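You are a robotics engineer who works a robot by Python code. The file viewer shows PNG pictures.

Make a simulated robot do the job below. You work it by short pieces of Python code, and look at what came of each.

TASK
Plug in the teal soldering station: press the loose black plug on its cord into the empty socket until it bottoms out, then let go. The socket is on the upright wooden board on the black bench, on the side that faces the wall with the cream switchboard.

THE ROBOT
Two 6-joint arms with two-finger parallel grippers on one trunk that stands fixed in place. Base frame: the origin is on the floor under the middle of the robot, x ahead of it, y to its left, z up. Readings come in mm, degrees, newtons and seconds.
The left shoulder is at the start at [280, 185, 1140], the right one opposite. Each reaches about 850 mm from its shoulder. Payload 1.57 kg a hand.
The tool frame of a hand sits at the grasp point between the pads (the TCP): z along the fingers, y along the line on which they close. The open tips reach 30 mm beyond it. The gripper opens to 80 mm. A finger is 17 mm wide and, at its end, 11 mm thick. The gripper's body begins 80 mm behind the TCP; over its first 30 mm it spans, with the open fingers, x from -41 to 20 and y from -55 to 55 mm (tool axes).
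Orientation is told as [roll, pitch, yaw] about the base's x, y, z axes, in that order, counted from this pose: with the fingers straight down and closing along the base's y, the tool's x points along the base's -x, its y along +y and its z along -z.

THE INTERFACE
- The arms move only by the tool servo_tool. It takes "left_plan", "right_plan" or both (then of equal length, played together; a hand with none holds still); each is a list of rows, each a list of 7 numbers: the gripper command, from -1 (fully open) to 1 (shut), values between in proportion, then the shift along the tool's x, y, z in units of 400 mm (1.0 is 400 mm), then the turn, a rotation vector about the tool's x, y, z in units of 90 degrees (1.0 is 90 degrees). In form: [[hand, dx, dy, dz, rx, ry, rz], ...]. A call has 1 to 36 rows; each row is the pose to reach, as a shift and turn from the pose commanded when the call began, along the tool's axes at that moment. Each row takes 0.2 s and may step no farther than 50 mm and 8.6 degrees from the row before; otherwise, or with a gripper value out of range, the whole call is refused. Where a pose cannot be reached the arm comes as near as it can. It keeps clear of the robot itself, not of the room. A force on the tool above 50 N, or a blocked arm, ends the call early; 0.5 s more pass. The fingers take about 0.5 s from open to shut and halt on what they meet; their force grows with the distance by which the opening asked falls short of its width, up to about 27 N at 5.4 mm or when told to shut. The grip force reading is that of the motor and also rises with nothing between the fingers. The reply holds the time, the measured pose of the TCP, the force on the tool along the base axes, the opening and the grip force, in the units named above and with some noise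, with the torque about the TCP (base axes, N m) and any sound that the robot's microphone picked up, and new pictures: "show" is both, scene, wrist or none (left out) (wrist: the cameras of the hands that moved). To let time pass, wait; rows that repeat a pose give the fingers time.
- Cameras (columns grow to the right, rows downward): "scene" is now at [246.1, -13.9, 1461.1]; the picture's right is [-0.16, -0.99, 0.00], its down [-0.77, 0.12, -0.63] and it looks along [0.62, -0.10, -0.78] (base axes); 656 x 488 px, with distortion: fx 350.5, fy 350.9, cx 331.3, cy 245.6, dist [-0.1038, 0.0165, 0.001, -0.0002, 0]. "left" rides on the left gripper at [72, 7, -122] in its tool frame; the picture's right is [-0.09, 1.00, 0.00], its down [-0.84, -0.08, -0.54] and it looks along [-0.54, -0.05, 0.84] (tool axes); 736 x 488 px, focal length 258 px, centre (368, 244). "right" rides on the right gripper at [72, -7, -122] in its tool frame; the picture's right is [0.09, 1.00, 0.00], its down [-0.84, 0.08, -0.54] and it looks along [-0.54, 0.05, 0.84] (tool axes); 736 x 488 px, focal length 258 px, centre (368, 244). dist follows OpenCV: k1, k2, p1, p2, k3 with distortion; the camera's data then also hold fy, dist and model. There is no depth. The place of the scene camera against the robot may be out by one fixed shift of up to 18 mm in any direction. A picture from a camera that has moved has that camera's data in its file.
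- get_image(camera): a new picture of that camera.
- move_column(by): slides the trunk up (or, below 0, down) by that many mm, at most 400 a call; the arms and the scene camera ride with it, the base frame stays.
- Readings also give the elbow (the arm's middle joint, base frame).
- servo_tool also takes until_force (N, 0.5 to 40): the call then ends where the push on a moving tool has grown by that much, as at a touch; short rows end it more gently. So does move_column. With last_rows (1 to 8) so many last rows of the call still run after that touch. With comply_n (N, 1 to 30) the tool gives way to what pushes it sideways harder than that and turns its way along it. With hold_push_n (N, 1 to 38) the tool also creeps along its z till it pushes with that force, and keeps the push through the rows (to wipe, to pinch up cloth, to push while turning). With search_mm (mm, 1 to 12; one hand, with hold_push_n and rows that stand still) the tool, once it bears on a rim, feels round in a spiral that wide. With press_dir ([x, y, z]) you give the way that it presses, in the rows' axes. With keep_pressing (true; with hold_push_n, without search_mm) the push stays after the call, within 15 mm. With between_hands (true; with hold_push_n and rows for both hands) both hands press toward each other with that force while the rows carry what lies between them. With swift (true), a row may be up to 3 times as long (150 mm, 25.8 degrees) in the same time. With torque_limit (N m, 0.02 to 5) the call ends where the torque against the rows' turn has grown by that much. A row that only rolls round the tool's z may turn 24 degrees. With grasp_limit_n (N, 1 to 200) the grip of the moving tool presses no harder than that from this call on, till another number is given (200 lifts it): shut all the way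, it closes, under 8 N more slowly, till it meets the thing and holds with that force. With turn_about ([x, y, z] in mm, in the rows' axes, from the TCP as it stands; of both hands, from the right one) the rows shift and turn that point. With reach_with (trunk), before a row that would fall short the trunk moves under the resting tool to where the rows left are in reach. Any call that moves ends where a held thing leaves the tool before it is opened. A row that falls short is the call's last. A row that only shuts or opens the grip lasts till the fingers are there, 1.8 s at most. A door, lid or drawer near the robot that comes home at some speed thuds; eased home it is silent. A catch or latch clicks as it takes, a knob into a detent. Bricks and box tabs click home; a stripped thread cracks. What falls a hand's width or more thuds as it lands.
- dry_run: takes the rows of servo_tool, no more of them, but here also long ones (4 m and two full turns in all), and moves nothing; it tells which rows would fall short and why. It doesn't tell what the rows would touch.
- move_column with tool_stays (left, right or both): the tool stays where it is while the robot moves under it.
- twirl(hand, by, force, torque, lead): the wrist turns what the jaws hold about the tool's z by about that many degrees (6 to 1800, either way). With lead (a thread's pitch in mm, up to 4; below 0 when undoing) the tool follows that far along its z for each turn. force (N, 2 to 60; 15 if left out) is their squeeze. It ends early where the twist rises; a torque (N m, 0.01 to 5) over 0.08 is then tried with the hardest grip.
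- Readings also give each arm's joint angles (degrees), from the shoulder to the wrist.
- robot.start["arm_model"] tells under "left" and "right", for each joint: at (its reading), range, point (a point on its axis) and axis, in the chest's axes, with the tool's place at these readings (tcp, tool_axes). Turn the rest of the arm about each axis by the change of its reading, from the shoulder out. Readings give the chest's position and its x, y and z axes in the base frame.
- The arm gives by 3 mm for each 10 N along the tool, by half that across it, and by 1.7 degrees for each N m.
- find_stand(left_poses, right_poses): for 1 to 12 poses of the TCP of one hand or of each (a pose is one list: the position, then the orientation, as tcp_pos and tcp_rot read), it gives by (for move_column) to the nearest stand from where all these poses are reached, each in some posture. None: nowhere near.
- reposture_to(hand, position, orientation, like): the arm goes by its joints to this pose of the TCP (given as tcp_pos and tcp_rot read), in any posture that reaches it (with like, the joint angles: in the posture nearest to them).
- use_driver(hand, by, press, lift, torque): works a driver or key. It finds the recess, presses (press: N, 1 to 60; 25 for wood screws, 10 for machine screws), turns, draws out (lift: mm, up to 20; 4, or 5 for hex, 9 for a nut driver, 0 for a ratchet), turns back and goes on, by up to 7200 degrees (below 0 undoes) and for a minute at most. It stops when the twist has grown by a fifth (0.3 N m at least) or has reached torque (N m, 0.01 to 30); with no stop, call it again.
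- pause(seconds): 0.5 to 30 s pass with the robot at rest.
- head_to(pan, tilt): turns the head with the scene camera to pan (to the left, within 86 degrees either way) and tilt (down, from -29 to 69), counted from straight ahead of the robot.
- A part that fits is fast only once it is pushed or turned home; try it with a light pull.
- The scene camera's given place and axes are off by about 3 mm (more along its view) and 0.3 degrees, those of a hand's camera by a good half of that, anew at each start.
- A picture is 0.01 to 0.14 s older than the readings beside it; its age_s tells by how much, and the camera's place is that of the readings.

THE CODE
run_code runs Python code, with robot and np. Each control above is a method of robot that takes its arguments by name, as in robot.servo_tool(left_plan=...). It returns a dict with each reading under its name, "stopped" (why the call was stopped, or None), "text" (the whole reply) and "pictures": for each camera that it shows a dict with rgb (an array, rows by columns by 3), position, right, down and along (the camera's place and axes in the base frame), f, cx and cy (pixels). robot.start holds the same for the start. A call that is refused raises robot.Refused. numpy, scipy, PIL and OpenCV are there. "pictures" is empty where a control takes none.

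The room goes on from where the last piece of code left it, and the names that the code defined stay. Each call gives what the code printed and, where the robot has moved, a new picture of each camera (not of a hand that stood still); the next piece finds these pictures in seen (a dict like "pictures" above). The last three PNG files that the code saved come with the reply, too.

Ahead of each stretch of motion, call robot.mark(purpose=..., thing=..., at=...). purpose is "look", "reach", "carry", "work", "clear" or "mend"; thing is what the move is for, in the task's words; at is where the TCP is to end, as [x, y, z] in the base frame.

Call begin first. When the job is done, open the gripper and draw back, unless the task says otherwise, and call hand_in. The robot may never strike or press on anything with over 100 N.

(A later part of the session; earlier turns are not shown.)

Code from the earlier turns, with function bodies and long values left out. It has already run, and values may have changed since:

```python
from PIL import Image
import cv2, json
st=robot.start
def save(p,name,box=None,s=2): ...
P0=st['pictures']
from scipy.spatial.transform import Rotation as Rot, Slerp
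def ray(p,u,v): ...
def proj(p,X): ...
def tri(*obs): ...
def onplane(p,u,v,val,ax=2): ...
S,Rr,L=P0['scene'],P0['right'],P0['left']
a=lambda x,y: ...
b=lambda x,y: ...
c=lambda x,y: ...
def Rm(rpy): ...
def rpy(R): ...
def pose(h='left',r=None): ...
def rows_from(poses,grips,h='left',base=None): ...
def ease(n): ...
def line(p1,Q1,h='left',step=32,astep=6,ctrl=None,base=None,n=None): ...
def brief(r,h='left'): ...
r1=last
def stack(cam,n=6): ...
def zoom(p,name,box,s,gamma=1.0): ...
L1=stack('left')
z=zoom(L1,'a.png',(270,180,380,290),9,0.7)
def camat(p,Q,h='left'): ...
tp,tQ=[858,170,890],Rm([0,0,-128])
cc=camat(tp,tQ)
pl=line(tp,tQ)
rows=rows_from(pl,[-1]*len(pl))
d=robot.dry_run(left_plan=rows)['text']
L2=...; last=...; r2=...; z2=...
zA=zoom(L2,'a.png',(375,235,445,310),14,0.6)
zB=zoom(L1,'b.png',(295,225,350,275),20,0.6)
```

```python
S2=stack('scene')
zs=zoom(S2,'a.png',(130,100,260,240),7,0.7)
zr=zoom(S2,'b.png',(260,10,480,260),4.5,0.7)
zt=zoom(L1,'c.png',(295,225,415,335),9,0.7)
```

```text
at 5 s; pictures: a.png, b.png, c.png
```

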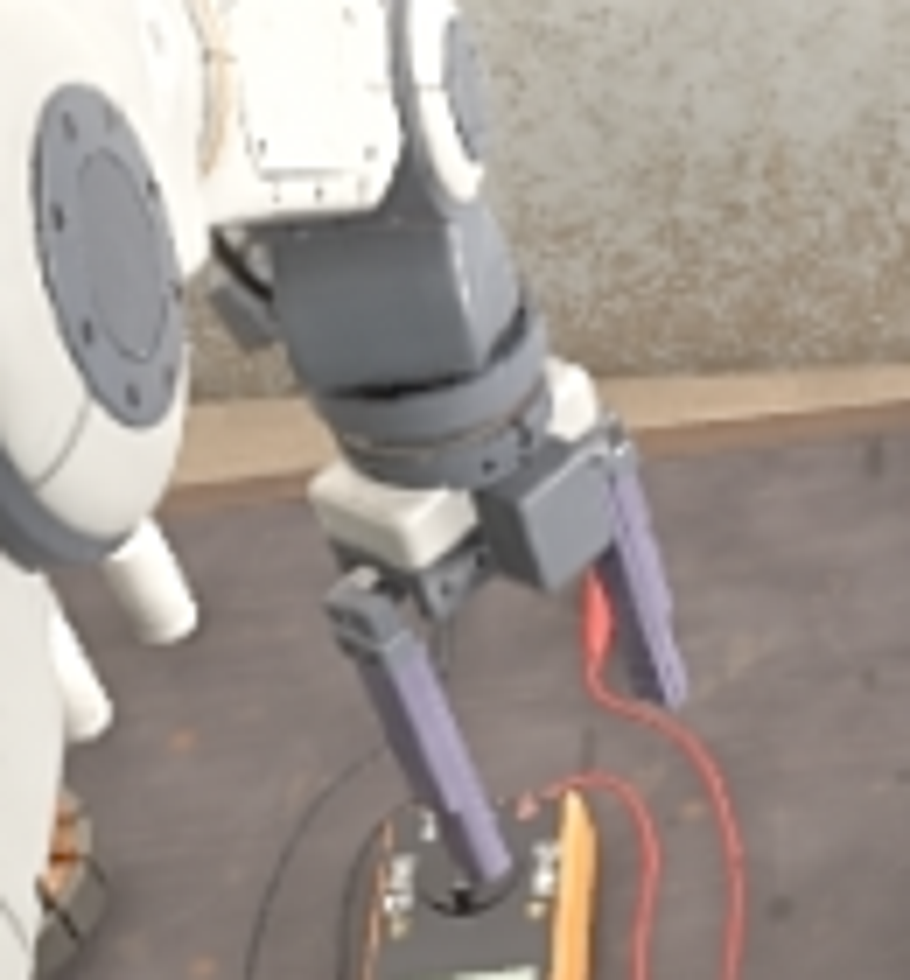

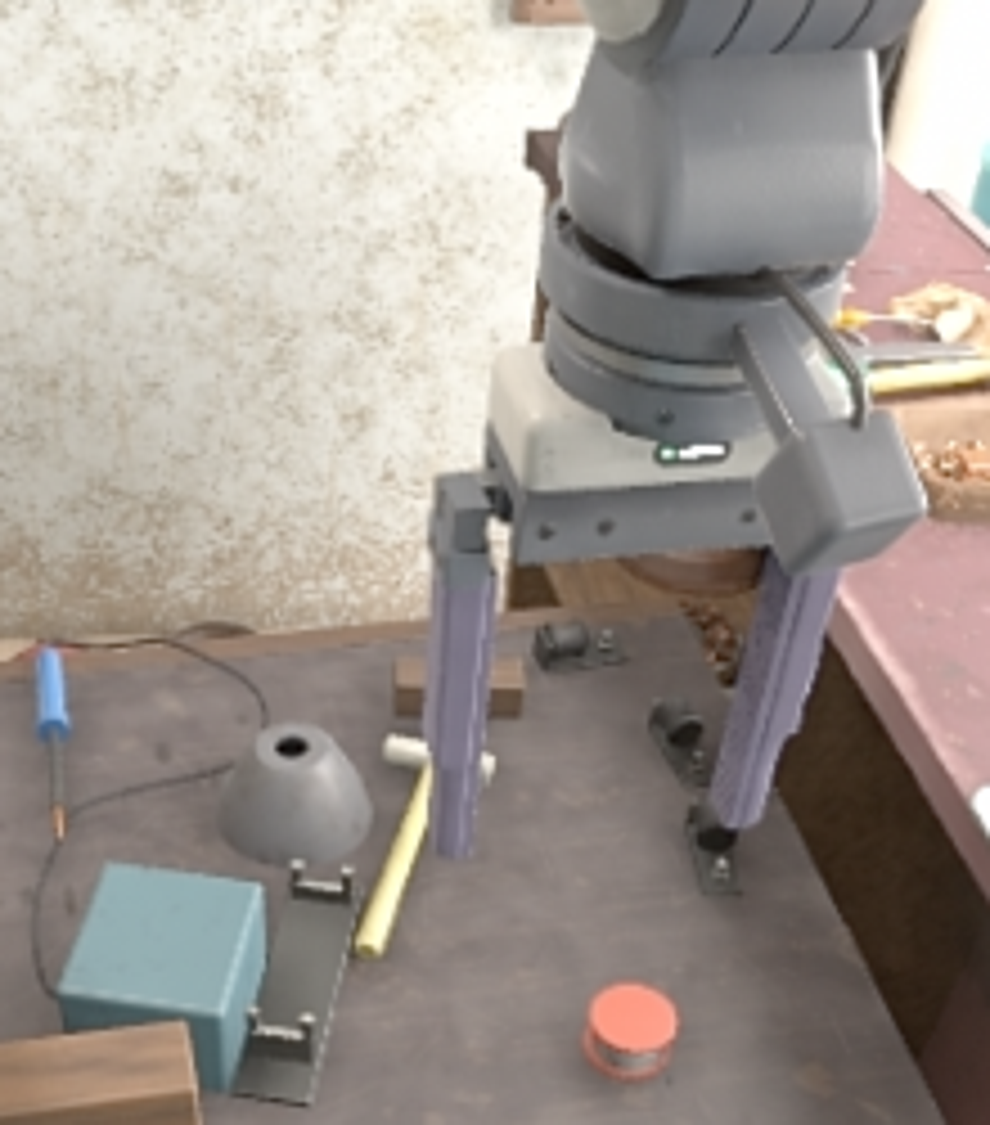

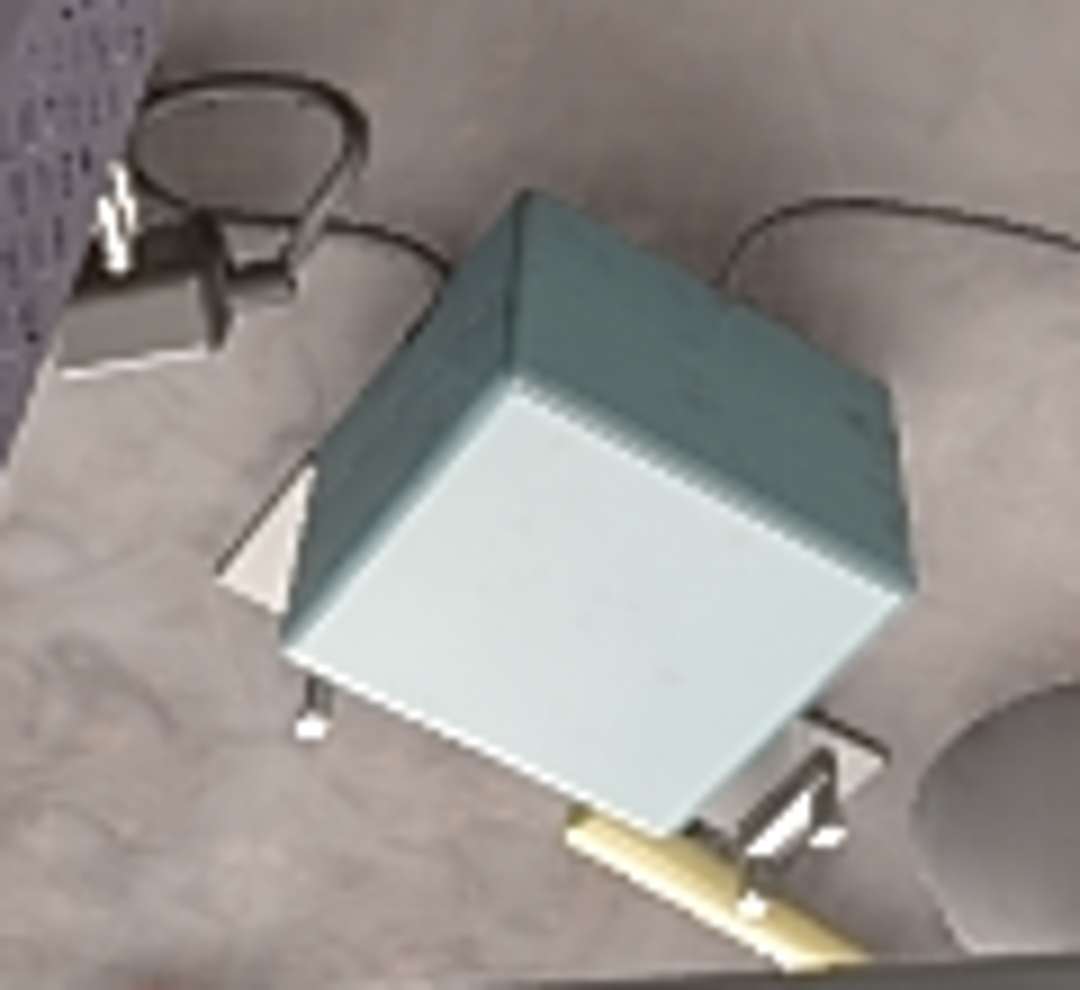

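```python
from scipy.optimize import least_squares
print('st corner1',tri(zt(515,385),z2(1250,485),zr(60,997)))
print('st corner2',tri(zt(283,655),z2(1365,850),zr(226,1017)))
print('st bottom1',tri(zt(527,190),z2(1155,262)))
for q in [(515,385),(283,655),(660,838),(915,592)]: print(onplane(*zt(*q),788))
print('cord anchor',tri(zt(450,275),z2(1180,405)))
print('plug top corners',[onplane(*zA(*q),737) for q in [(440,615),(615,695),(460,945),(285,870)]])
print([onplane(*zB(*q),737) for q in [(460,605),(490,785),(120,845)]])
print('board top edge',onplane(*z2(110,812),857),onplane(*z2(455,1015),857),onplane(L2,0,186,857),onplane(L1,313,0,857),onplane(L1,291,205,857))
AM=st['arm_model']
def fk(h,q,chest=(280.4,0,1139.6)):
    m=AM[h];T=np.eye(4);pts=[]
    for i in range(7):
        ax=np.array(m['axis'][i]);pt=np.array(m['point'][i])
        pts.append(T[:3,:3]@pt+T[:3,3]+chest)
        if not ax.any(): continue
        Rr_=Rot.from_rotvec(ax/np.linalg.norm(ax)*(q[i]-m['at'][i]),degrees=True).as_matrix()
        A=np.eye(4);A[:3,:3]=Rr_;A[:3,3]=pt-Rr_@pt;T=T@A
    return T[:3,:3]@m['tcp']+T[:3,3]+chest,T[:3,:3]@np.array(m['tool_axes']).T,pts
print(fk('left',last['left_joint angles'])[0],rpy(fk('left',last['left_joint angles'])[1]))
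def ik(h,p,Q,q0,cz=1139.6):
    idx=[0,1,3,4,5,6];rg=np.array(AM[h]['range'])[idx]
    def f(x):
        q=np.zeros(7);q[idx]=x;pp,QQ,_=fk(h,q,(280.4,0,cz))
        return np.r_[pp-p,3*Rot.from_matrix(QQ@Q.T).as_rotvec(degrees=True)]
    s=least_squares(f,np.clip(np.array(q0,float)[idx],rg[:,0]+.1,rg[:,1]-.1),bounds=(rg[:,0],rg[:,1]))
    q=np.zeros(7);q[idx]=s.x;return q,round(np.linalg.norm(s.fun),1)
def frame(zv,xv):
    zv=np.array(zv,float);zv/=np.linalg.norm(zv);xv=np.array(xv,float);xv=xv-zv*(xv@zv);xv/=np.linalg.norm(xv)
    return np.c_[xv,np.cross(zv,xv),zv]
sd=lambda d:np.sin(np.radians(d)); cd=lambda d:np.cos(np.radians(d))
pc=np.array([776,4,719.]); pb=np.array([cd(19),sd(19),0]); pa=np.array([-sd(19),cd(19),0]); up=np.array([0,0,1.])
for th in (5,10,15,20):
    zv=-up*cd(th)-pb*sd(th); Q=frame(zv,pb); p=pc+12*pb-4*up-30*zv
    for cz in (1140,1080,1020): print(th,cz,p,*ik('left',p,Q,last['left_joint angles'],cz))
```

```text
st corner1 (array([858.41,  40.6 , 778.32]), array([0.5 , 1.02, 0.12]))
st corner2 (array([826.77, -49.89, 775.53]), array([0.97, 1.23, 1.35]))
st bottom1 (array([857.72,  30.  , 689.53]), array([0.07, 0.09]))
[856.36  48.61 788.  ]
[824.9  -35.42 788.  ]
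[917.44 -69.1  788.  ]
[949.58  17.34 788.  ]
cord anchor (array([844.35,   9.63, 703.96]), array([0.74, 1.1 ]))
plug top corners [array([788.99,  19.34, 737.  ]), array([795.1 ,  -0.97, 737.  ]), array([761.95, -17.35, 737.  ]), array([755.62,   3.71, 737.  ])]
[array([790.78,  21.82, 737.  ]), array([797.13,   0.74, 737.  ]), array([762.22, -16.6 , 737.  ])]
board top edge [750.02 156.21 857.  ] [752.26 102.41 857.  ] [707.27 340.78 857.  ] [752.53 369.74 857.  ] [753.9  176.58 857.  ]
[861.97 171.12 890.62] [   0.2     0.26 -128.24]
5 1140 [789.82   8.76 744.89] [ -17.83   80.72    0.     56.31    4.1    47.06 -146.08] 0.0
5 1080 [789.82   8.76 744.89] [ -17.83   71.71    0.     63.19    3.96   49.19 -145.88] 0.0
5 1020 [789.82   8.76 744.89] [ -17.83   63.95    0.     66.84    3.74   53.29 -145.52] 0.0
10 1140 [792.27   9.6  744.54] [ -16.51   85.19    0.     46.24    6.91   56.95 -148.7 ] 0.0
10 1080 [792.27   9.6  744.54] [ -16.51   75.61    0.     54.65    6.82   58.1  -148.54] 0.0
10 1020 [792.27   9.6  744.54] [ -16.51   67.73    0.     58.96    6.58   61.65 -148.05] 0.0
15 1140 [794.69  10.43 743.98] [ -15.29   92.38    0.     30.77    8.95   69.58 -149.79] 0.0
15 1080 [794.69  10.43 743.98] [ -15.29   80.85    0.     43.69    9.03   68.21 -150.02] 0.0
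15 1020 [794.69  10.43 743.98] [ -15.29   72.49    0.     49.4     8.88   70.83 -149.58] 0.0
20 1140 [797.05  11.25 743.19] [ -14.16  100.82    0.     13.1    10.9    81.33 -149.77] 7.0
20 1080 [797.05  11.25 743.19] [ -14.16   89.87    0.     25.09   10.88   82.15 -149.97] 0.0
20 1020 [797.05  11.25 743.19] [ -14.16   79.09    0.     36.29   10.89   81.73 -150.05] 0.0
at 5 s; pictures: none, as the robot has not moved
```

```python
TH=12
def A_pose(pc,pa,pb,th=TH,ob=12,oc=-4):
    c_=np.cross(pb,pa); zv=-c_*cd(th)-pb*sd(th)
    return pc+ob*pb+oc*c_-30*zv, frame(zv,pb)
def B_pose(pc,pa,pb,ph=0,ob=8,sg=-1):
    zv=pb*cd(ph)+pa*sd(ph)
    return pc+ob*pb-30*zv, frame(zv,sg*pa)
ex=np.array([1.,0,0])
for be in (35,45,55):
  for H in ([830,70,840],[830,90,820]):
    hb=np.array([0,sd(be),-cd(be)])
    pA,QA=A_pose(np.array(H,float),-ex,hb); qa=ik('left',pA,QA,[10,60,0,60,-50,80,-80])
    print(be,H,'A',pA,rpy(QA),*qa,fk('left',qa[0])[2][3],fk('left',qa[0])[2][5])
    for sg,q7 in ((-1,150),(-1,-150),(1,0)):
        pB,QB=B_pose(np.array(H,float),-ex,hb,sg=sg); print('   B',pB,rpy(QB),*ik('right',pB,QB,[-15,60,0,60,0,60,q7]))
for x in (810,772):
    for ph in (0,5):
        pB,QB=B_pose(np.array([x,109.5,784]),-ex,-up,ph=ph); print('ins',pB,rpy(QB),*ik('right',pB,QB,[-15,60,0,60,0,60,150]))
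```

```text
35 [830, 70, 840] A [830.   101.22 839.6 ] [ -0. -67. -90.] [  12.64   90.06    0.     43.79   64.86   82.81 -134.83] 0.0 [ 600.96  256.92 1103.87] [830.01 308.34 927.51]
   B [830.    57.38 858.02] [-35.   0. 180.] [-11.65  71.04   0.    61.4   46.86  50.33 159.87] 0.0
   B [830.    57.38 858.02] [-35.   0. 180.] [ -12.18   97.85    0.      2.     33.49   83.3  -172.  ] 33.8
   B [830.    57.38 858.02] [35.  0.  0.] [-11.65  71.04   0.    61.42  46.87  50.32 -20.15] 0.0
35 [830, 90, 820] A [830.   121.22 819.6 ] [ -0. -67. -90.] [  14.61   96.17    0.     34.16   63.29   85.66 -132.29] 0.0 [ 592.81  266.47 1069.12] [830.01 328.34 907.51]
   B [830.    77.38 838.02] [-35.   0. 180.] [-13.64  74.67   0.    57.64  47.28  49.34 161.3 ] 0.0
   B [830.    77.38 838.02] [-35.   0. 180.] [ -14.05   99.73    0.      2.     33.82   79.42 -172.  ] 28.8
   B [830.    77.38 838.02] [35.  0.  0.] [-13.63  74.67   0.    57.66  47.28  49.34 -18.71] 0.0
45 [830, 70, 840] A [830.   100.82 845.03] [  0. -57. -90.] [  10.76   81.87    0.     53.76   59.11   73.77 -134.31] 0.0 [ 604.87  246.69 1151.11] [830.01 289.52 967.56]
   B [830.    54.44 855.56] [-45.   0. 180.] [ -8.32  73.84   0.    61.49  58.76  54.91 148.22] 0.0
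   B [830.    54.44 855.56] [-45.   0. 180.] [  -9.84   99.56    0.      2.     41.23   83.21 -172.  ] 43.8
   B [830.    54.44 855.56] [45.  0.  0.] [ -8.32  73.84   0.    61.51  58.77  54.9  -31.79] 0.0
45 [830, 90, 820] A [830.   120.82 825.03] [  0. -57. -90.] [  12.76   86.26    0.     48.05   57.59   75.67 -133.91] 0.0 [ 602.42  257.95 1125.77] [830.01 309.52 947.56]
   B [830.    74.44 835.56] [-45.   0. 180.] [-10.35  77.41   0.    57.83  59.62  53.73 149.22] 0.0
   B [830.    74.44 835.56] [-45.   0. 180.] [ -11.86  101.34    0.      2.     41.31   79.3  -172.  ] 40.1
   B [830.    74.44 835.56] [45.  0.  0.] [-10.34  77.41   0.    57.84  59.63  53.72 -30.79] 0.0
55 [830, 70, 840] A [830.    99.48 850.3 ] [  0. -47. -90.] [   8.18   75.39    0.     60.49   52.79   65.36 -130.69] 0.0 [ 603.96  231.51 1188.29] [ 830.01  264.04 1003.75]
   B [830.    51.98 852.62] [-55.   0. 180.] [ -5.47  78.18   0.    59.22  67.92  61.63 139.97] 0.0
   B [830.    51.98 852.62] [-55.   0. 180.] [  -7.68  101.55    0.      2.     49.04   83.43 -172.  ] 56.2
   B [830.    51.98 852.62] [55.  0.  0.] [ -5.47  78.18   0.    59.23  67.93  61.62 -40.04] 0.0
55 [830, 90, 820] A [830.   119.48 830.3 ] [  0. -47. -90.] [  10.21   79.05    0.     56.59   51.64   66.63 -131.44] 0.0 [ 604.5   243.39 1167.34] [830.01 284.04 983.75]
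   B [830.    71.98 832.62] [-55.   0. 180.] [ -7.53  81.83   0.    55.31  69.02  60.42 140.83] 0.0
   B [830.    71.98 832.62] [-55.   0. 180.] [  -9.83  103.2     0.      2.     48.88   79.49 -172.  ] 54.0
   B [830.    71.98 832.62] [55.  0.  0.] [ -7.53  81.83   0.    55.32  69.02  60.42 -39.18] 0.0
ins [810.  109.5 806. ] [  0.   0. 180.] [-23.04  71.08   0.    68.1   28.5   31.2  172.  ] 64.1
ins [812.61 109.5  805.89] [  0.  -5. 180.] [-21.98  73.43   0.    62.21  27.23  38.86 172.  ] 69.7
ins [772.  109.5 806. ] [  0.   0. 180.] [-25.17  66.91   0.    78.44  31.3   25.78 172.  ] 58.2
ins [774.61 109.5  805.89] [  0.  -5. 180.] [-23.86  68.98   0.    73.11  29.84  33.48 172.  ] 63.4
at 5 s; pictures: none, as the robot has not moved
```

```python
def go(h,p,Q,g,step=30,astep=6,ctrl=None,n=None,g0=None,**kw):
    global last
    pl=line(p,Q,h,step,astep,ctrl,n=n)
    rows=rows_from(pl,[g]*len(pl),h)
    d=robot.dry_run(**{h+'_plan':rows})['text']
    if 'every row' not in d: print('NOT RUN',d); return None
    last=robot.servo_tool(**{h+'_plan':rows},**kw); brief(last,h); return last
pG,QG=A_pose(pc,pa,pb)
pH=pG-55*QG[:,2]; print(pH,rpy(QG))
robot.mark(purpose='reach',thing='loose black plug',at=[float(v) for v in pG])
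r3=go('left',pH,QG,-0.25,step=24,ctrl=np.array([825,50,865.]))
L3=stack('left')
z3=zoom(L3,'a.png',(300,140,460,290),7,0.7)
```

```text
[804.06  13.66 798.14] [   0.  -12. -161.]
stopped: None t 7.8
  tcp_pos [805.3, 13.9, 797.4]
  tcp_rot [0.2, -12.2, -160.7]
  contact_force [0.3, -0.4, 0.1]
  wrist_torque [0.0, -0.03, -0.03]
  width 50.0
  grasp_force 0.1
  joint angles [-15.2, 81.3, 0.0, 43.4, 7.8, 65.5, -149.3]
  chest [280.3, 0.0, 1139.6]
at 8 s; pictures: scene, left, a.png
```

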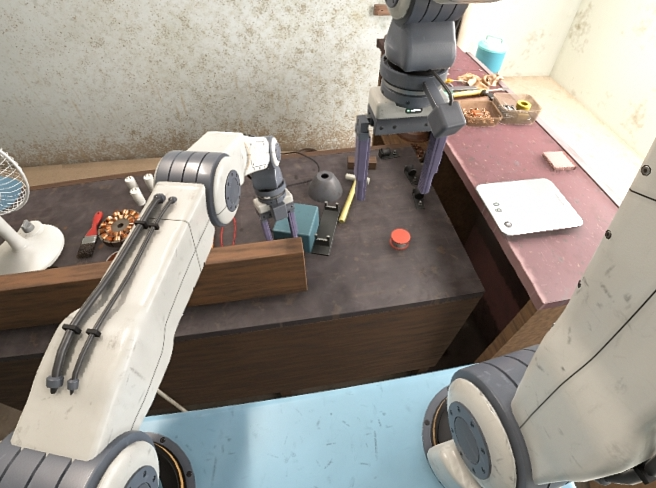

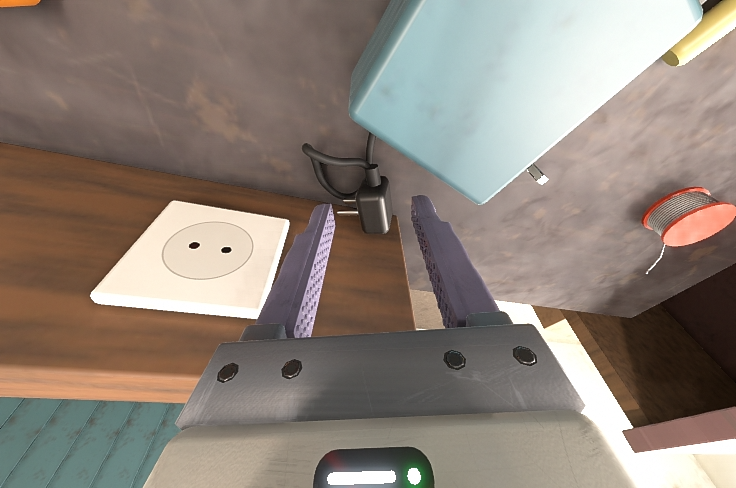

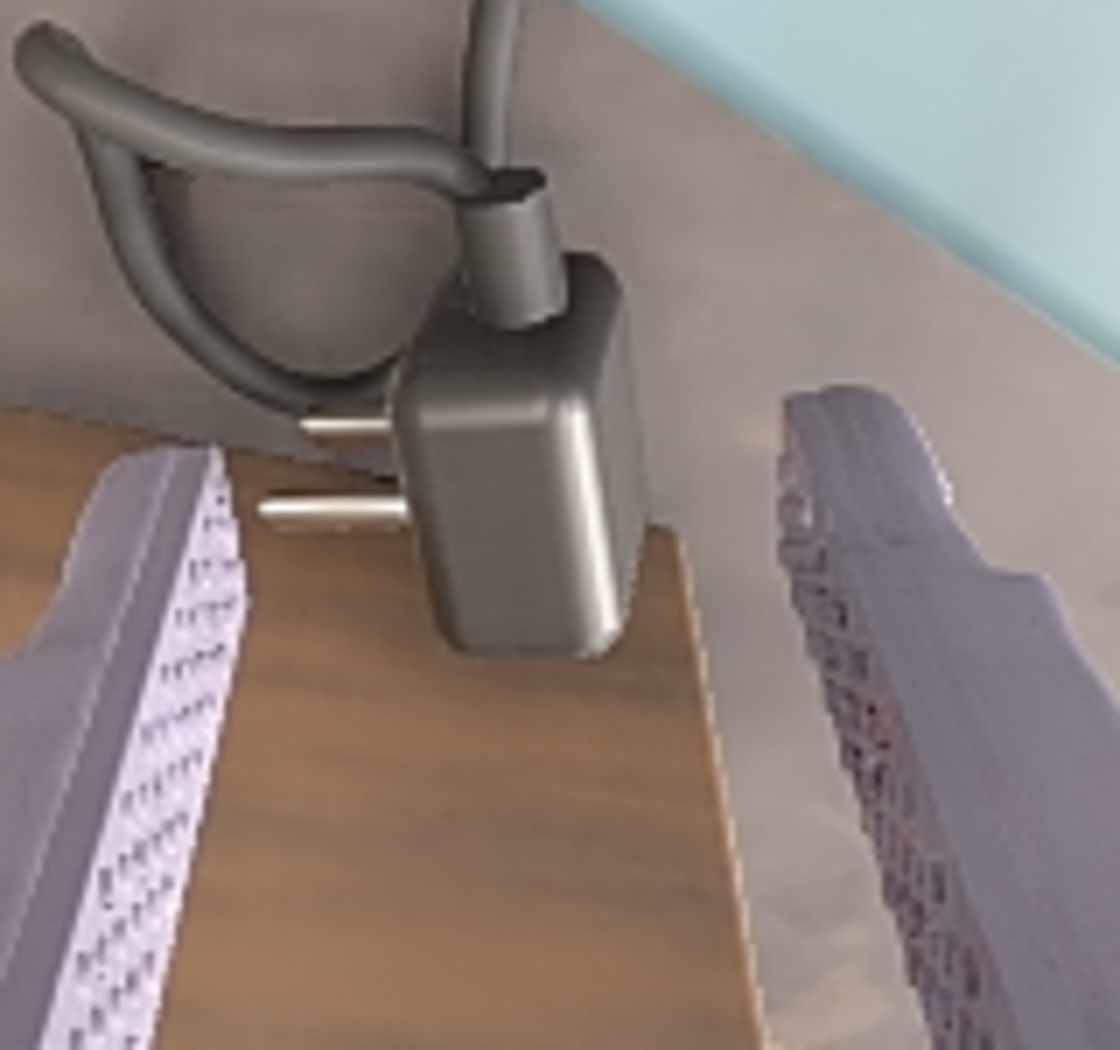

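```python
def blob(p,u,v,r=7):
    g=np.asarray(p['rgb'],float).mean(2); u0,v0=int(round(u)),int(round(v))
    w=g[v0-r:v0+r+1,u0-r:u0+r+1]; bg=np.percentile(w,75); lo=w.min()
    m=np.clip((bg-w-0.1*(bg-lo))/(0.5*(bg-lo)),0,1)
    yy,xx=np.mgrid[-r:r+1,-r:r+1]
    return p,u0+(m*xx).sum()/m.sum(),v0+(m*yy).sum()/m.sum()
h1o=[blob(*z2(467,559),5),blob(L3,194,245,8)]; h2o=[blob(*z2(553,623),5),blob(L3,226,250,8)]
print([o[1:] for o in h1o+h2o])
H1,H2=tri(*h1o),tri(*h2o); print(H1,H2,H1[0]-H2[0])
print('upper tip',tri(zA(170,632),z3(260,510),zB(228,435)))
print('lower tip',tri(zA(195,545),z3(300,427),zB(258,360)))
print('relief end',tri(zA(612,455),z3(500,186),zB(648,620)))
print('top near front',tri(zA(452,632),z3(418,410),zB(445,620)))
print('top near back',tri(zA(597,708),z3(570,405),zB(455,770)))
print('top far back',tri(zA(458,935),z3(610,645),zB(135,832)))
print('top far front',tri(zA(305,880),z3(460,650)))
print('board foot corner',tri(z3(675,530),zt(0,0))[0]*0,onplane(*z3(675,530),697),onplane(L3,0,142,697),onplane(*z3(0,405),697))
print('loop',tri(zA(325,145),z3(45,50),zB(790,290)))
def draw(p,name,box,s,segs,gamma=0.7):
    zoom(p,name,box,s,gamma); im=cv2.imread(name)
    for A,B,col in segs:
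        q=[tuple(np.round((proj(p,X)+0.5-box[:2])*s).astype(int).tolist()) for X in (A,B)]
        cv2.line(im,q[0],q[1],col,1,cv2.LINE_AA)
    cv2.imwrite(name,im)
def boxsegs(c0,ax,hs,col):
    import itertools
    out=[]
    for i in range(3):
        j,k=[t for t in range(3) if t!=i]
        for sj,sk in itertools.product((-1,1),(-1,1)):
            m=c0+sj*hs[j]*ax[j]+sk*hs[k]*ax[k]; out.append((m-hs[i]*ax[i],m+hs[i]*ax[i],col))
    return out
def plugsegs(pc,pa,pb,hs=(10,18,18),pl=19):
    c_=np.cross(pb,pa); o=boxsegs(pc,[pa,pb,c_],hs,(0,255,0))
    for s in (-1,1): o.append((pc+hs[0]*pa+9.5*s*c_,pc+(hs[0]+pl)*pa+9.5*s*c_,(0,0,255)))
    o.append((pc+hs[1]*pb,pc+(hs[1]+17)*pb,(255,0,0)))
    return o
draw(L3,'a.png',(300,140,420,260),8,plugsegs(pc,pa,pb)); draw(L2,'b.png',(375,235,445,310),12,plugsegs(pc,pa,pb))
```

```text
[(np.float64(336.38101677724717), np.float64(269.5068883911592)), (np.float64(193.83120414260247), np.float64(245.03689792428196)), (np.float64(348.4220972361961), np.float64(278.66104229549114)), (np.float64(225.8116407186098), np.float64(249.5470244236024))]
(array([758.65, 116.45, 780.99]), array([0.85, 1.51])) (array([758.69,  97.46, 780.88]), array([0.87, 1.55])) [-0.05 18.99  0.11]
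upper tip (array([764.16,  29.43, 728.57]), array([0.64, 1.55, 0.6 ]))
lower tip (array([764.16,  25.24, 710.14]), array([0.21, 1.48, 0.66]))
relief end (array([807.57,  11.  , 720.1 ]), array([0.03, 2.31, 0.84]))
top near front (array([788.06,  15.97, 735.46]), array([0.23, 2.91, 1.3 ]))
top near back (array([792.79,  -0.29, 737.06]), array([0.43, 1.69, 0.88]))
top far back (array([763.5 , -13.58, 740.07]), array([0.53, 2.05, 0.64]))
top far front (array([757.  ,   2.69, 739.53]), array([0.43, 0.74]))
board foot corner [ 0. -0.  0.] [748.26 -31.96 697.  ] [746.4 290.3 697. ] [747.74  63.05 697.  ]
loop (array([813.04,  59.61, 724.67]), array([2.22, 2.71, 1.32]))
at 8 s; pictures: a.png, b.png
```

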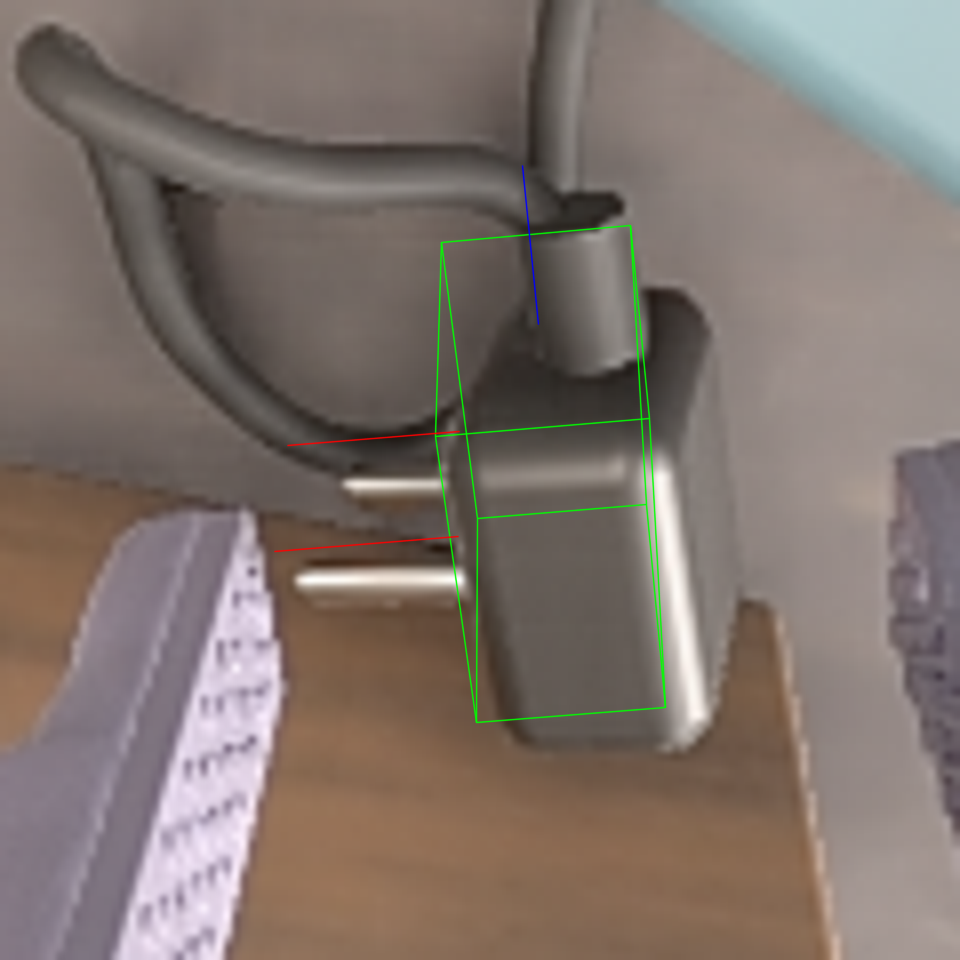

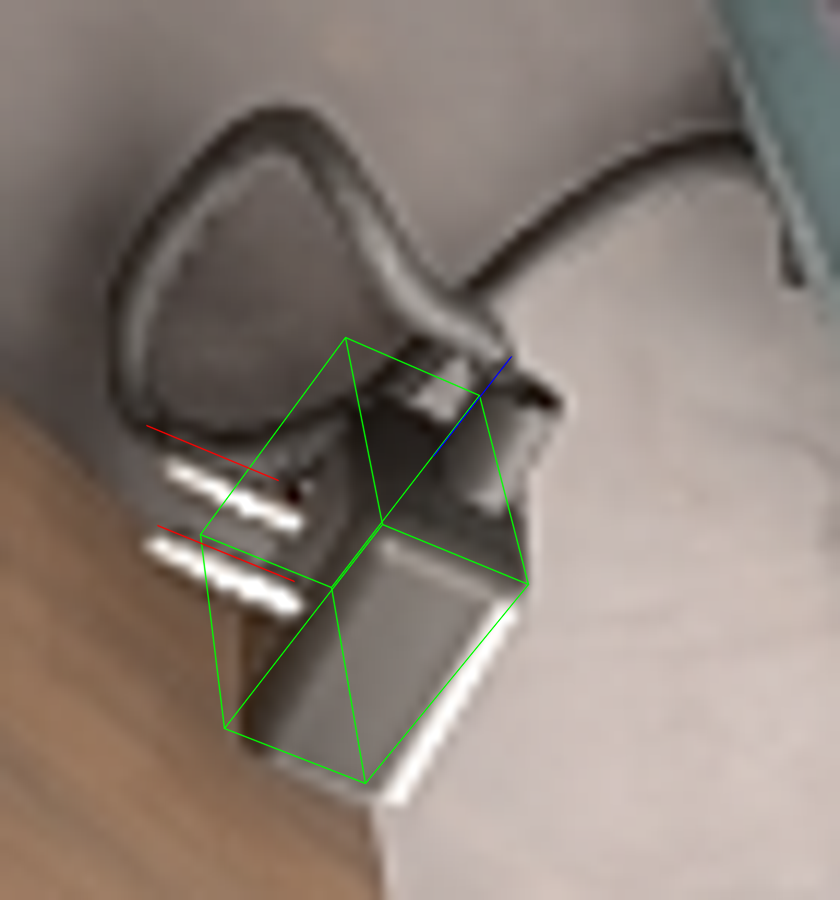

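```python
def intool(p,r,h):
    t,Q=pose(h,r); q=dict(p); q['position']=Q.T@(p['position']-t)
    for k in ('right','down','along'): q[k]=Q.T@p[k]
    return q
for p,r in ((L,st),(L1,r1),(L2,r2),(L3,r3)):
    q=intool(p,r,'left'); print(q['position'],q['right']*100,q['along']*100)
q=intool(Rr,st,'right'); print(q['position'],q['right']*100,q['along']*100)
g=robot.get_image(camera='left'); print(g.keys(), g['text'])
Lt=intool(L3,r3,'left'); Rt=intool(Rr,st,'right')
for nm,o in (('80 l',z2(270,112)),('80 r',z2(1163,28)),('50 l',z3(218,446)),('50 r',z3(785,398)),('80 l far',z2(305,265)),('80 r far',z2(1150,185)),('50 l far',z3(247,590)),('50 r far',z3(778,545))):
    print(nm,onplane(Lt,o[1],o[2],30))
print([onplane(Lt,*q,20,0) for q in [(228,371.5),(291.5,368),(454.5,359),(525,355)]])
print([onplane(Rt,*q,20,0) for q in [(205,372),(283,376),(464,385),(534,388.5)]])
R1=stack('right')
zf=zoom(R1,'a.png',(260,180,480,260),7,0.7)
zg=zoom(L3,'b.png',(200,310,560,400),4.5,0.7)
zh=zoom(R1,'c.png',(180,320,560,410),4.3,0.7)
```

```text
[  72.11    7.47 -122.4 ] [-9.02 99.6  -0.1 ] [-54.1   -4.82  83.97]
[  72.34    6.04 -118.77] [-9.21 99.58  0.07] [-53.97  -5.06  84.03]
[  72.86    5.32 -119.54] [-9.   99.6  -0.38] [-53.91  -4.56  84.1 ]
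[  72.24    6.93 -120.36] [-9.08 99.59  0.12] [-54.09  -5.03  83.95]
[  73.11   -5.2  -122.87] [ 9.04 99.59  0.15] [-54.09   4.79  83.98]
dict_keys(['stopped', 'text', 'taken', 'pictures']) taken
80 l [  7.71 -37.26  30.  ]
80 r [ 8.53 42.82 30.  ]
50 l [  7.97 -22.75  30.  ]
50 r [ 7.98 28.09 30.  ]
80 l far [ -8.18 -37.37  30.  ]
80 r far [-6.88 42.41 30.  ]
50 l far [ -6.81 -22.51  30.  ]
50 r far [-6.57 27.45 30.  ]
[array([ 20.  , -29.34, -87.46]), array([ 20.  , -14.86, -87.42]), array([ 20.  ,  20.77, -87.31]), array([ 20.  ,  35.54, -87.24])]
[array([ 20.  , -33.7 , -93.03]), array([ 20.  , -18.02, -93.03]), array([ 20.  ,  20.17, -92.95]), array([ 20.  ,  35.68, -92.93])]
at 8 s; pictures: a.png, b.png, c.png
```

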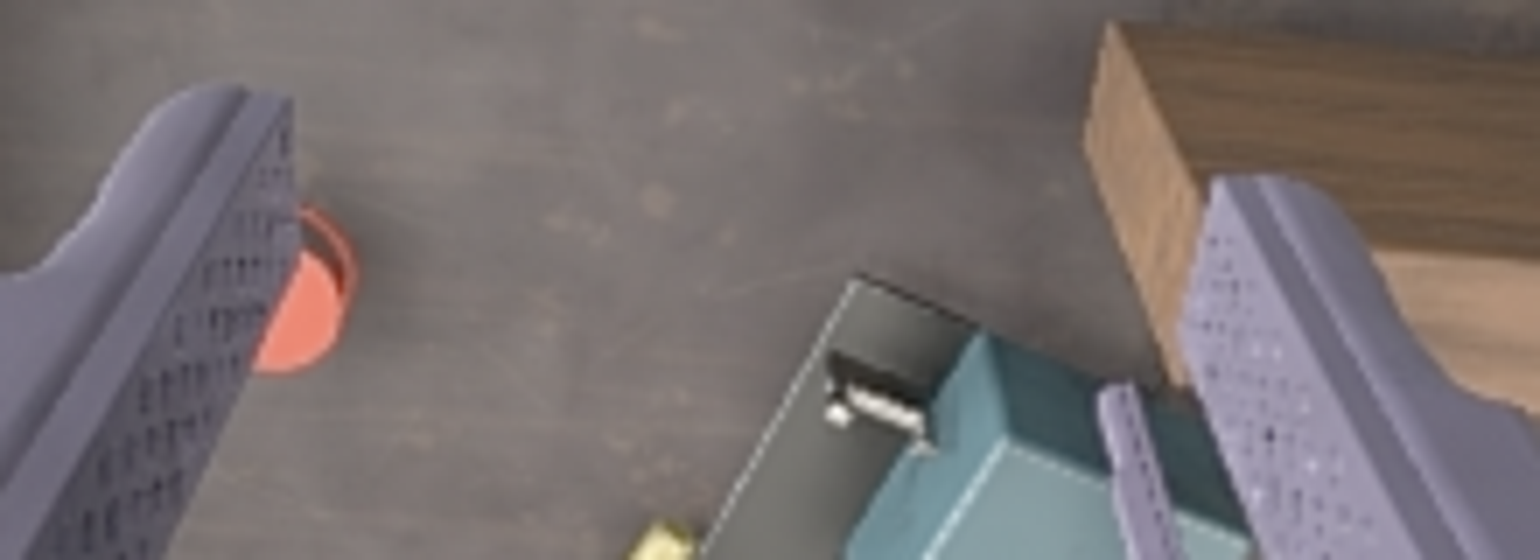

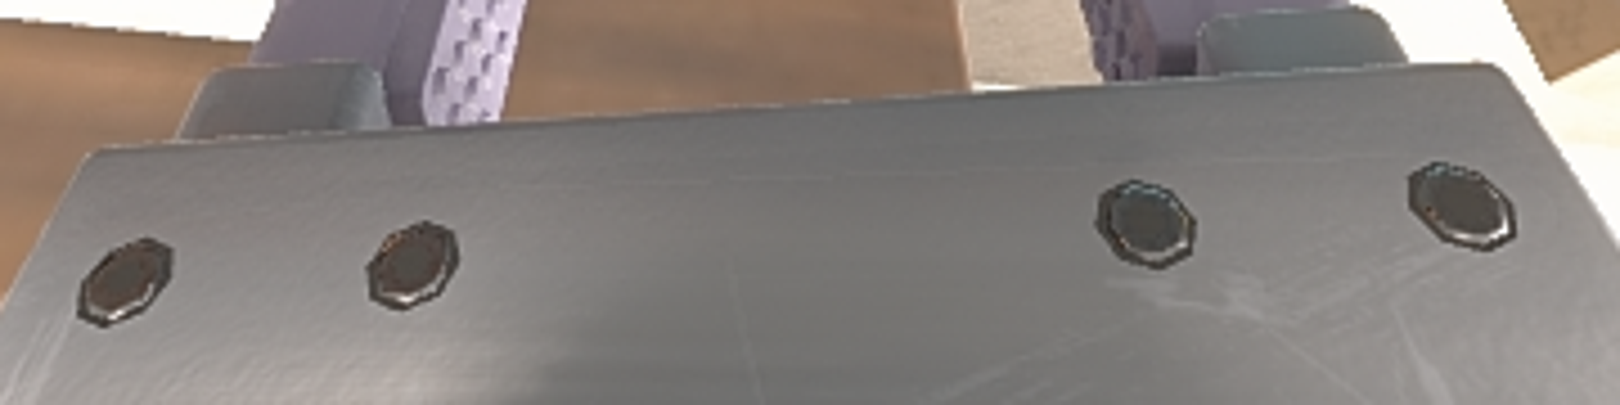

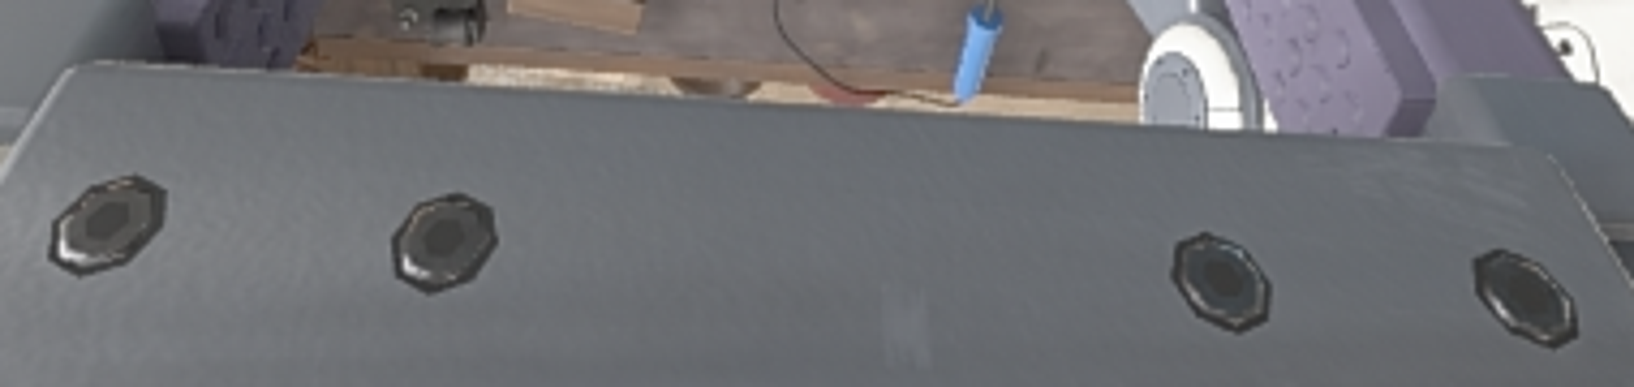

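```python
for cam in ('left','right'):
    ps=[robot.get_image(camera=cam)['pictures'][cam] for _ in range(5)]
    print(np.array([q['position'] for q in ps]).T, np.array([q['along'] for q in ps]).std(0)*57)
def nomcam(h):
    sg=1 if h=='left' else -1
    al=np.array([-0.5405,-0.049*sg,0.8399]); ri=np.array([-0.0904*sg,0.9959,0.]); al/=np.linalg.norm(al); ri-=al*(ri@al); ri/=np.linalg.norm(ri)
    return np.array([72,6.6*sg,-122.]),np.c_[ri,np.cross(al,ri),al]
def mk(pos,C,rgb=None): return dict(position=pos,right=C[:,0],down=C[:,1],along=C[:,2],f=257.8,cx=368.,cy=244.,rgb=rgb)
def toolcam(h,x,rgb=None):
    p,C=nomcam(h); return mk(p+x[:3],Rot.from_rotvec(x[3:6],degrees=True).as_matrix()@C,rgb)
obsG={'left':[('s1',-1,zg(126,282)),('s2',-1,zg(413,266)),('s2',1,zg(1146,224)),('s1',1,zg(1462,206)),
 ('n80',-1,z2(270,112)),('n80',1,z2(1163,28)),('n50',-1,z3(218,446)),('n50',1,z3(785,398)),('f80',-1,z2(305,265)),('f80',1,z2(1150,190)),('f50',-1,z3(247,592)),('f50',1,z3(778,550))],
 'right':[('s1',-1,zh(108,225)),('s2',-1,zh(444,243)),('s2',1,zh(1221,282)),('s1',1,zh(1525,298)),('n80',-1,zf(292,96)),('n80',1,zf(1213,178)),('f80',-1,zf(301,250)),('f80',1,zf(1178,335))]}
def resG(x):
    o=[]
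    sx,sz,s1,s2,hw,e=x[12:18]
    for i,h in enumerate(('left','right')):
        cam=toolcam(h,x[6*i:6*i+6])
        for nm,sg,ob in obsG[h]:
            if nm[0]=='s': X=[sx,sg*(s1 if nm=='s1' else s2),sz]; w=np.array([3,3.])
            else: X=[hw if nm[0]=='n' else -hw,sg*(int(nm[1:])/2+e),30]; w=np.array([2,2 if nm[0]=='n' else 0.8])
            o+=list((proj(cam,X)-ob[1:])*w)
        o+=list(x[6*i:6*i+3]/1.8)+list(x[6*i+3:6*i+6]/0.18)
    return np.r_[o,e/0.3]
s=least_squares(resG,np.r_[np.zeros(12),20,-90,33,18,8,0]); print(s.x,s.cost)
def tcp_from(p,h):
    pos,C=nomcam(h); U,_,Vt=np.linalg.svd(np.c_[p['right'],p['down'],p['along']]); Q=U@Vt@C.T
    return p['position']-Q@pos,Q
def fix(p,h='left',x=None):
    x=CAL[h] if x is None else x
    t,Q=tcp_from(p,h); c_=toolcam(h,x)
    return mk(t+Q@c_['position'],Q@np.c_[c_['right'],c_['down'],c_['along']],p['rgb'])
CAL={'left':s.x[:6],'right':s.x[6:12]}
def trif(*obs,h='left'): return tri(*[(fix(p,h),u,v) for p,u,v in obs])
H1,H2=trif(*h1o),trif(*h2o); print(H1,H2,H1[0]-H2[0])
print('upper tip',trif(zA(170,632),z3(260,510),zB(228,435)))
print('lower tip',trif(zA(195,545),z3(300,427),zB(258,360)))
print('relief end',trif(zA(612,455),z3(500,186),zB(648,620)))
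t,Q=tcp_from(L3,'left');print(t,rpy(Q),pH)
```

```text
[[898.1 898.1 898.1 898.1 898.1]
 [ 39.5  39.5  39.5  39.5  39.5]
 [899.8 899.8 899.8 899.8 899.8]] [0. 0. 0.]
[[ 516.8  516.8  516.8  516.8  516.8]
 [-160.3 -160.3 -160.3 -160.3 -160.3]
 [1269.6 1269.6 1269.6 1269.6 1269.6]] [0. 0. 0.]
[  0.85  -2.65  -0.71  -0.12   0.     0.15  -1.82   0.79   4.28  -0.01   0.01  -0.11  21.44 -90.27  31.9   17.5    7.79   0.52] 11.897453180291977
(array([757.93, 119.24, 781.3 ]), array([0.12, 0.22])) (array([757.85, 100.24, 781.13]), array([0.18, 0.32])) [ 0.08 19.    0.16]
upper tip (array([762.35,  31.11, 728.52]), array([0.77, 0.52, 0.56]))
lower tip (array([762.39,  26.87, 710.05]), array([0.05, 0.36, 0.16]))
relief end (array([805.84,  12.43, 720.01]), array([0.19, 0.13, 0.09]))
[805.19  13.7  795.81] [   0.13  -12.23 -160.72] [804.06  13.66 798.14]
at 8 s; pictures: none, as the robot has not moved
```

```python
zC=zoom(L3,'c.png',(330,160,400,240),14,0.6)
sil=[z3(*q) for q in [(395,390),(398,440),(420,560),(435,630),(470,657),(530,658),(590,658),(625,630),(640,560),(649,510),(638,400),(623,290),(600,255),(575,252),(430,305),(412,345)]]
sil+=[zA(*q) for q in [(283,790),(283,860),(330,905),(400,932),(465,942),(530,835),(600,720),(616,660),(614,610),(410,500),(408,560),(480,480)]]
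sil+=[zB(*q) for q in [(200,840),(330,815),(480,778),(515,700),(490,510),(450,468),(360,500)]]
rays=[ray(fix(p),u,v) for p,u,v in sil]
def sdf(P,h,r):
    q=np.abs(P)-(h-r); return np.linalg.norm(np.maximum(q,0),axis=-1)+np.minimum(q.max(-1),0)-r
def axes(x): 
    M=Rot.from_rotvec(x,degrees=True).as_matrix(); return M@[0,1,0],M@[1,0,0],M@[0,0,1]
def raydist(o,d,X): v=X-o; return v-d*(v@d)
def linedist(o,d,X,a_): n=np.cross(d,a_); return (X-o)@n/np.linalg.norm(n)
tipU=[ray(fix(p),u,v) for p,u,v in (zA(170,632),z3(260,512),zB(228,435))]; tipL=[ray(fix(p),u,v) for p,u,v in (zA(195,545),z3(300,430),zB(258,360))]
rel=[ray(fix(p),u,v) for p,u,v in (zA(612,455),z3(500,186),zB(648,620))]
midU=[ray(fix(p),u,v) for p,u,v in (zA(345,708),z3(400,512),zB(265,600))]; midL=[ray(fix(p),u,v) for p,u,v in (zA(348,611),z3(385,430))]
relm=[ray(fix(p),u,v) for p,u,v in (z3(518,310),)]
def resP(x):
    c0=x[:3];a_,b_,c_=axes(x[3:6]);h=x[6:9];r=x[9];pl,pbo,ra,rl=x[10:14];M=np.c_[a_,b_,c_];o=[]
    for O,d in rays:
        t=(c0-O)@d+np.linspace(-35,35,281); o.append(sdf((O+t[:,None]*d-c0)@M,h,r).min()*220/np.linalg.norm(c0-O))
    for sg,T,Md in ((1,tipU,midU),(-1,tipL,midL)):
        X=c0+(h[0]+pl)*a_+pbo*b_+sg*9.5*c_
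        for O,d in T:o+=list(raydist(O,d,X)*220/np.linalg.norm(c0-O))
        for O,d in Md:o.append(linedist(O,d,X,a_)*220/np.linalg.norm(c0-O))
    X=c0+ra*a_+(h[1]+rl)*b_
    for O,d in rel:o+=list(raydist(O,d,X)*220/np.linalg.norm(c0-O))
    for O,d in relm:o.append(linedist(O,d,X,b_))
    return np.array(o)
s=least_squares(resP,[775,2,719,-8,0,20,10,18,18,4,19,0,0,16],loss='soft_l1',f_scale=0.4); print(s.x,np.std(s.fun))
pc=s.x[:3];pa,pb,pcc=axes(s.x[3:6]);HS=s.x[6:9];print(pa,pb,pcc)
draw(fix(L3),'a.png',(300,140,420,260),8,plugsegs(pc,pa,pb,HS)); draw(fix(L2),'b.png',(375,235,445,310),12,plugsegs(pc,pa,pb,HS))
```

```text
[773.73   0.47 723.27 -12.19   3.28  23.62  11.6   19.72  17.16   5.04  19.81  -0.21  -1.62  14.75] 0.33408692658386613
[-0.4   0.89 -0.19] [ 0.91  0.39 -0.1 ] [0.01 0.22 0.98]
at 8 s; pictures: c.png, a.png, b.png
```

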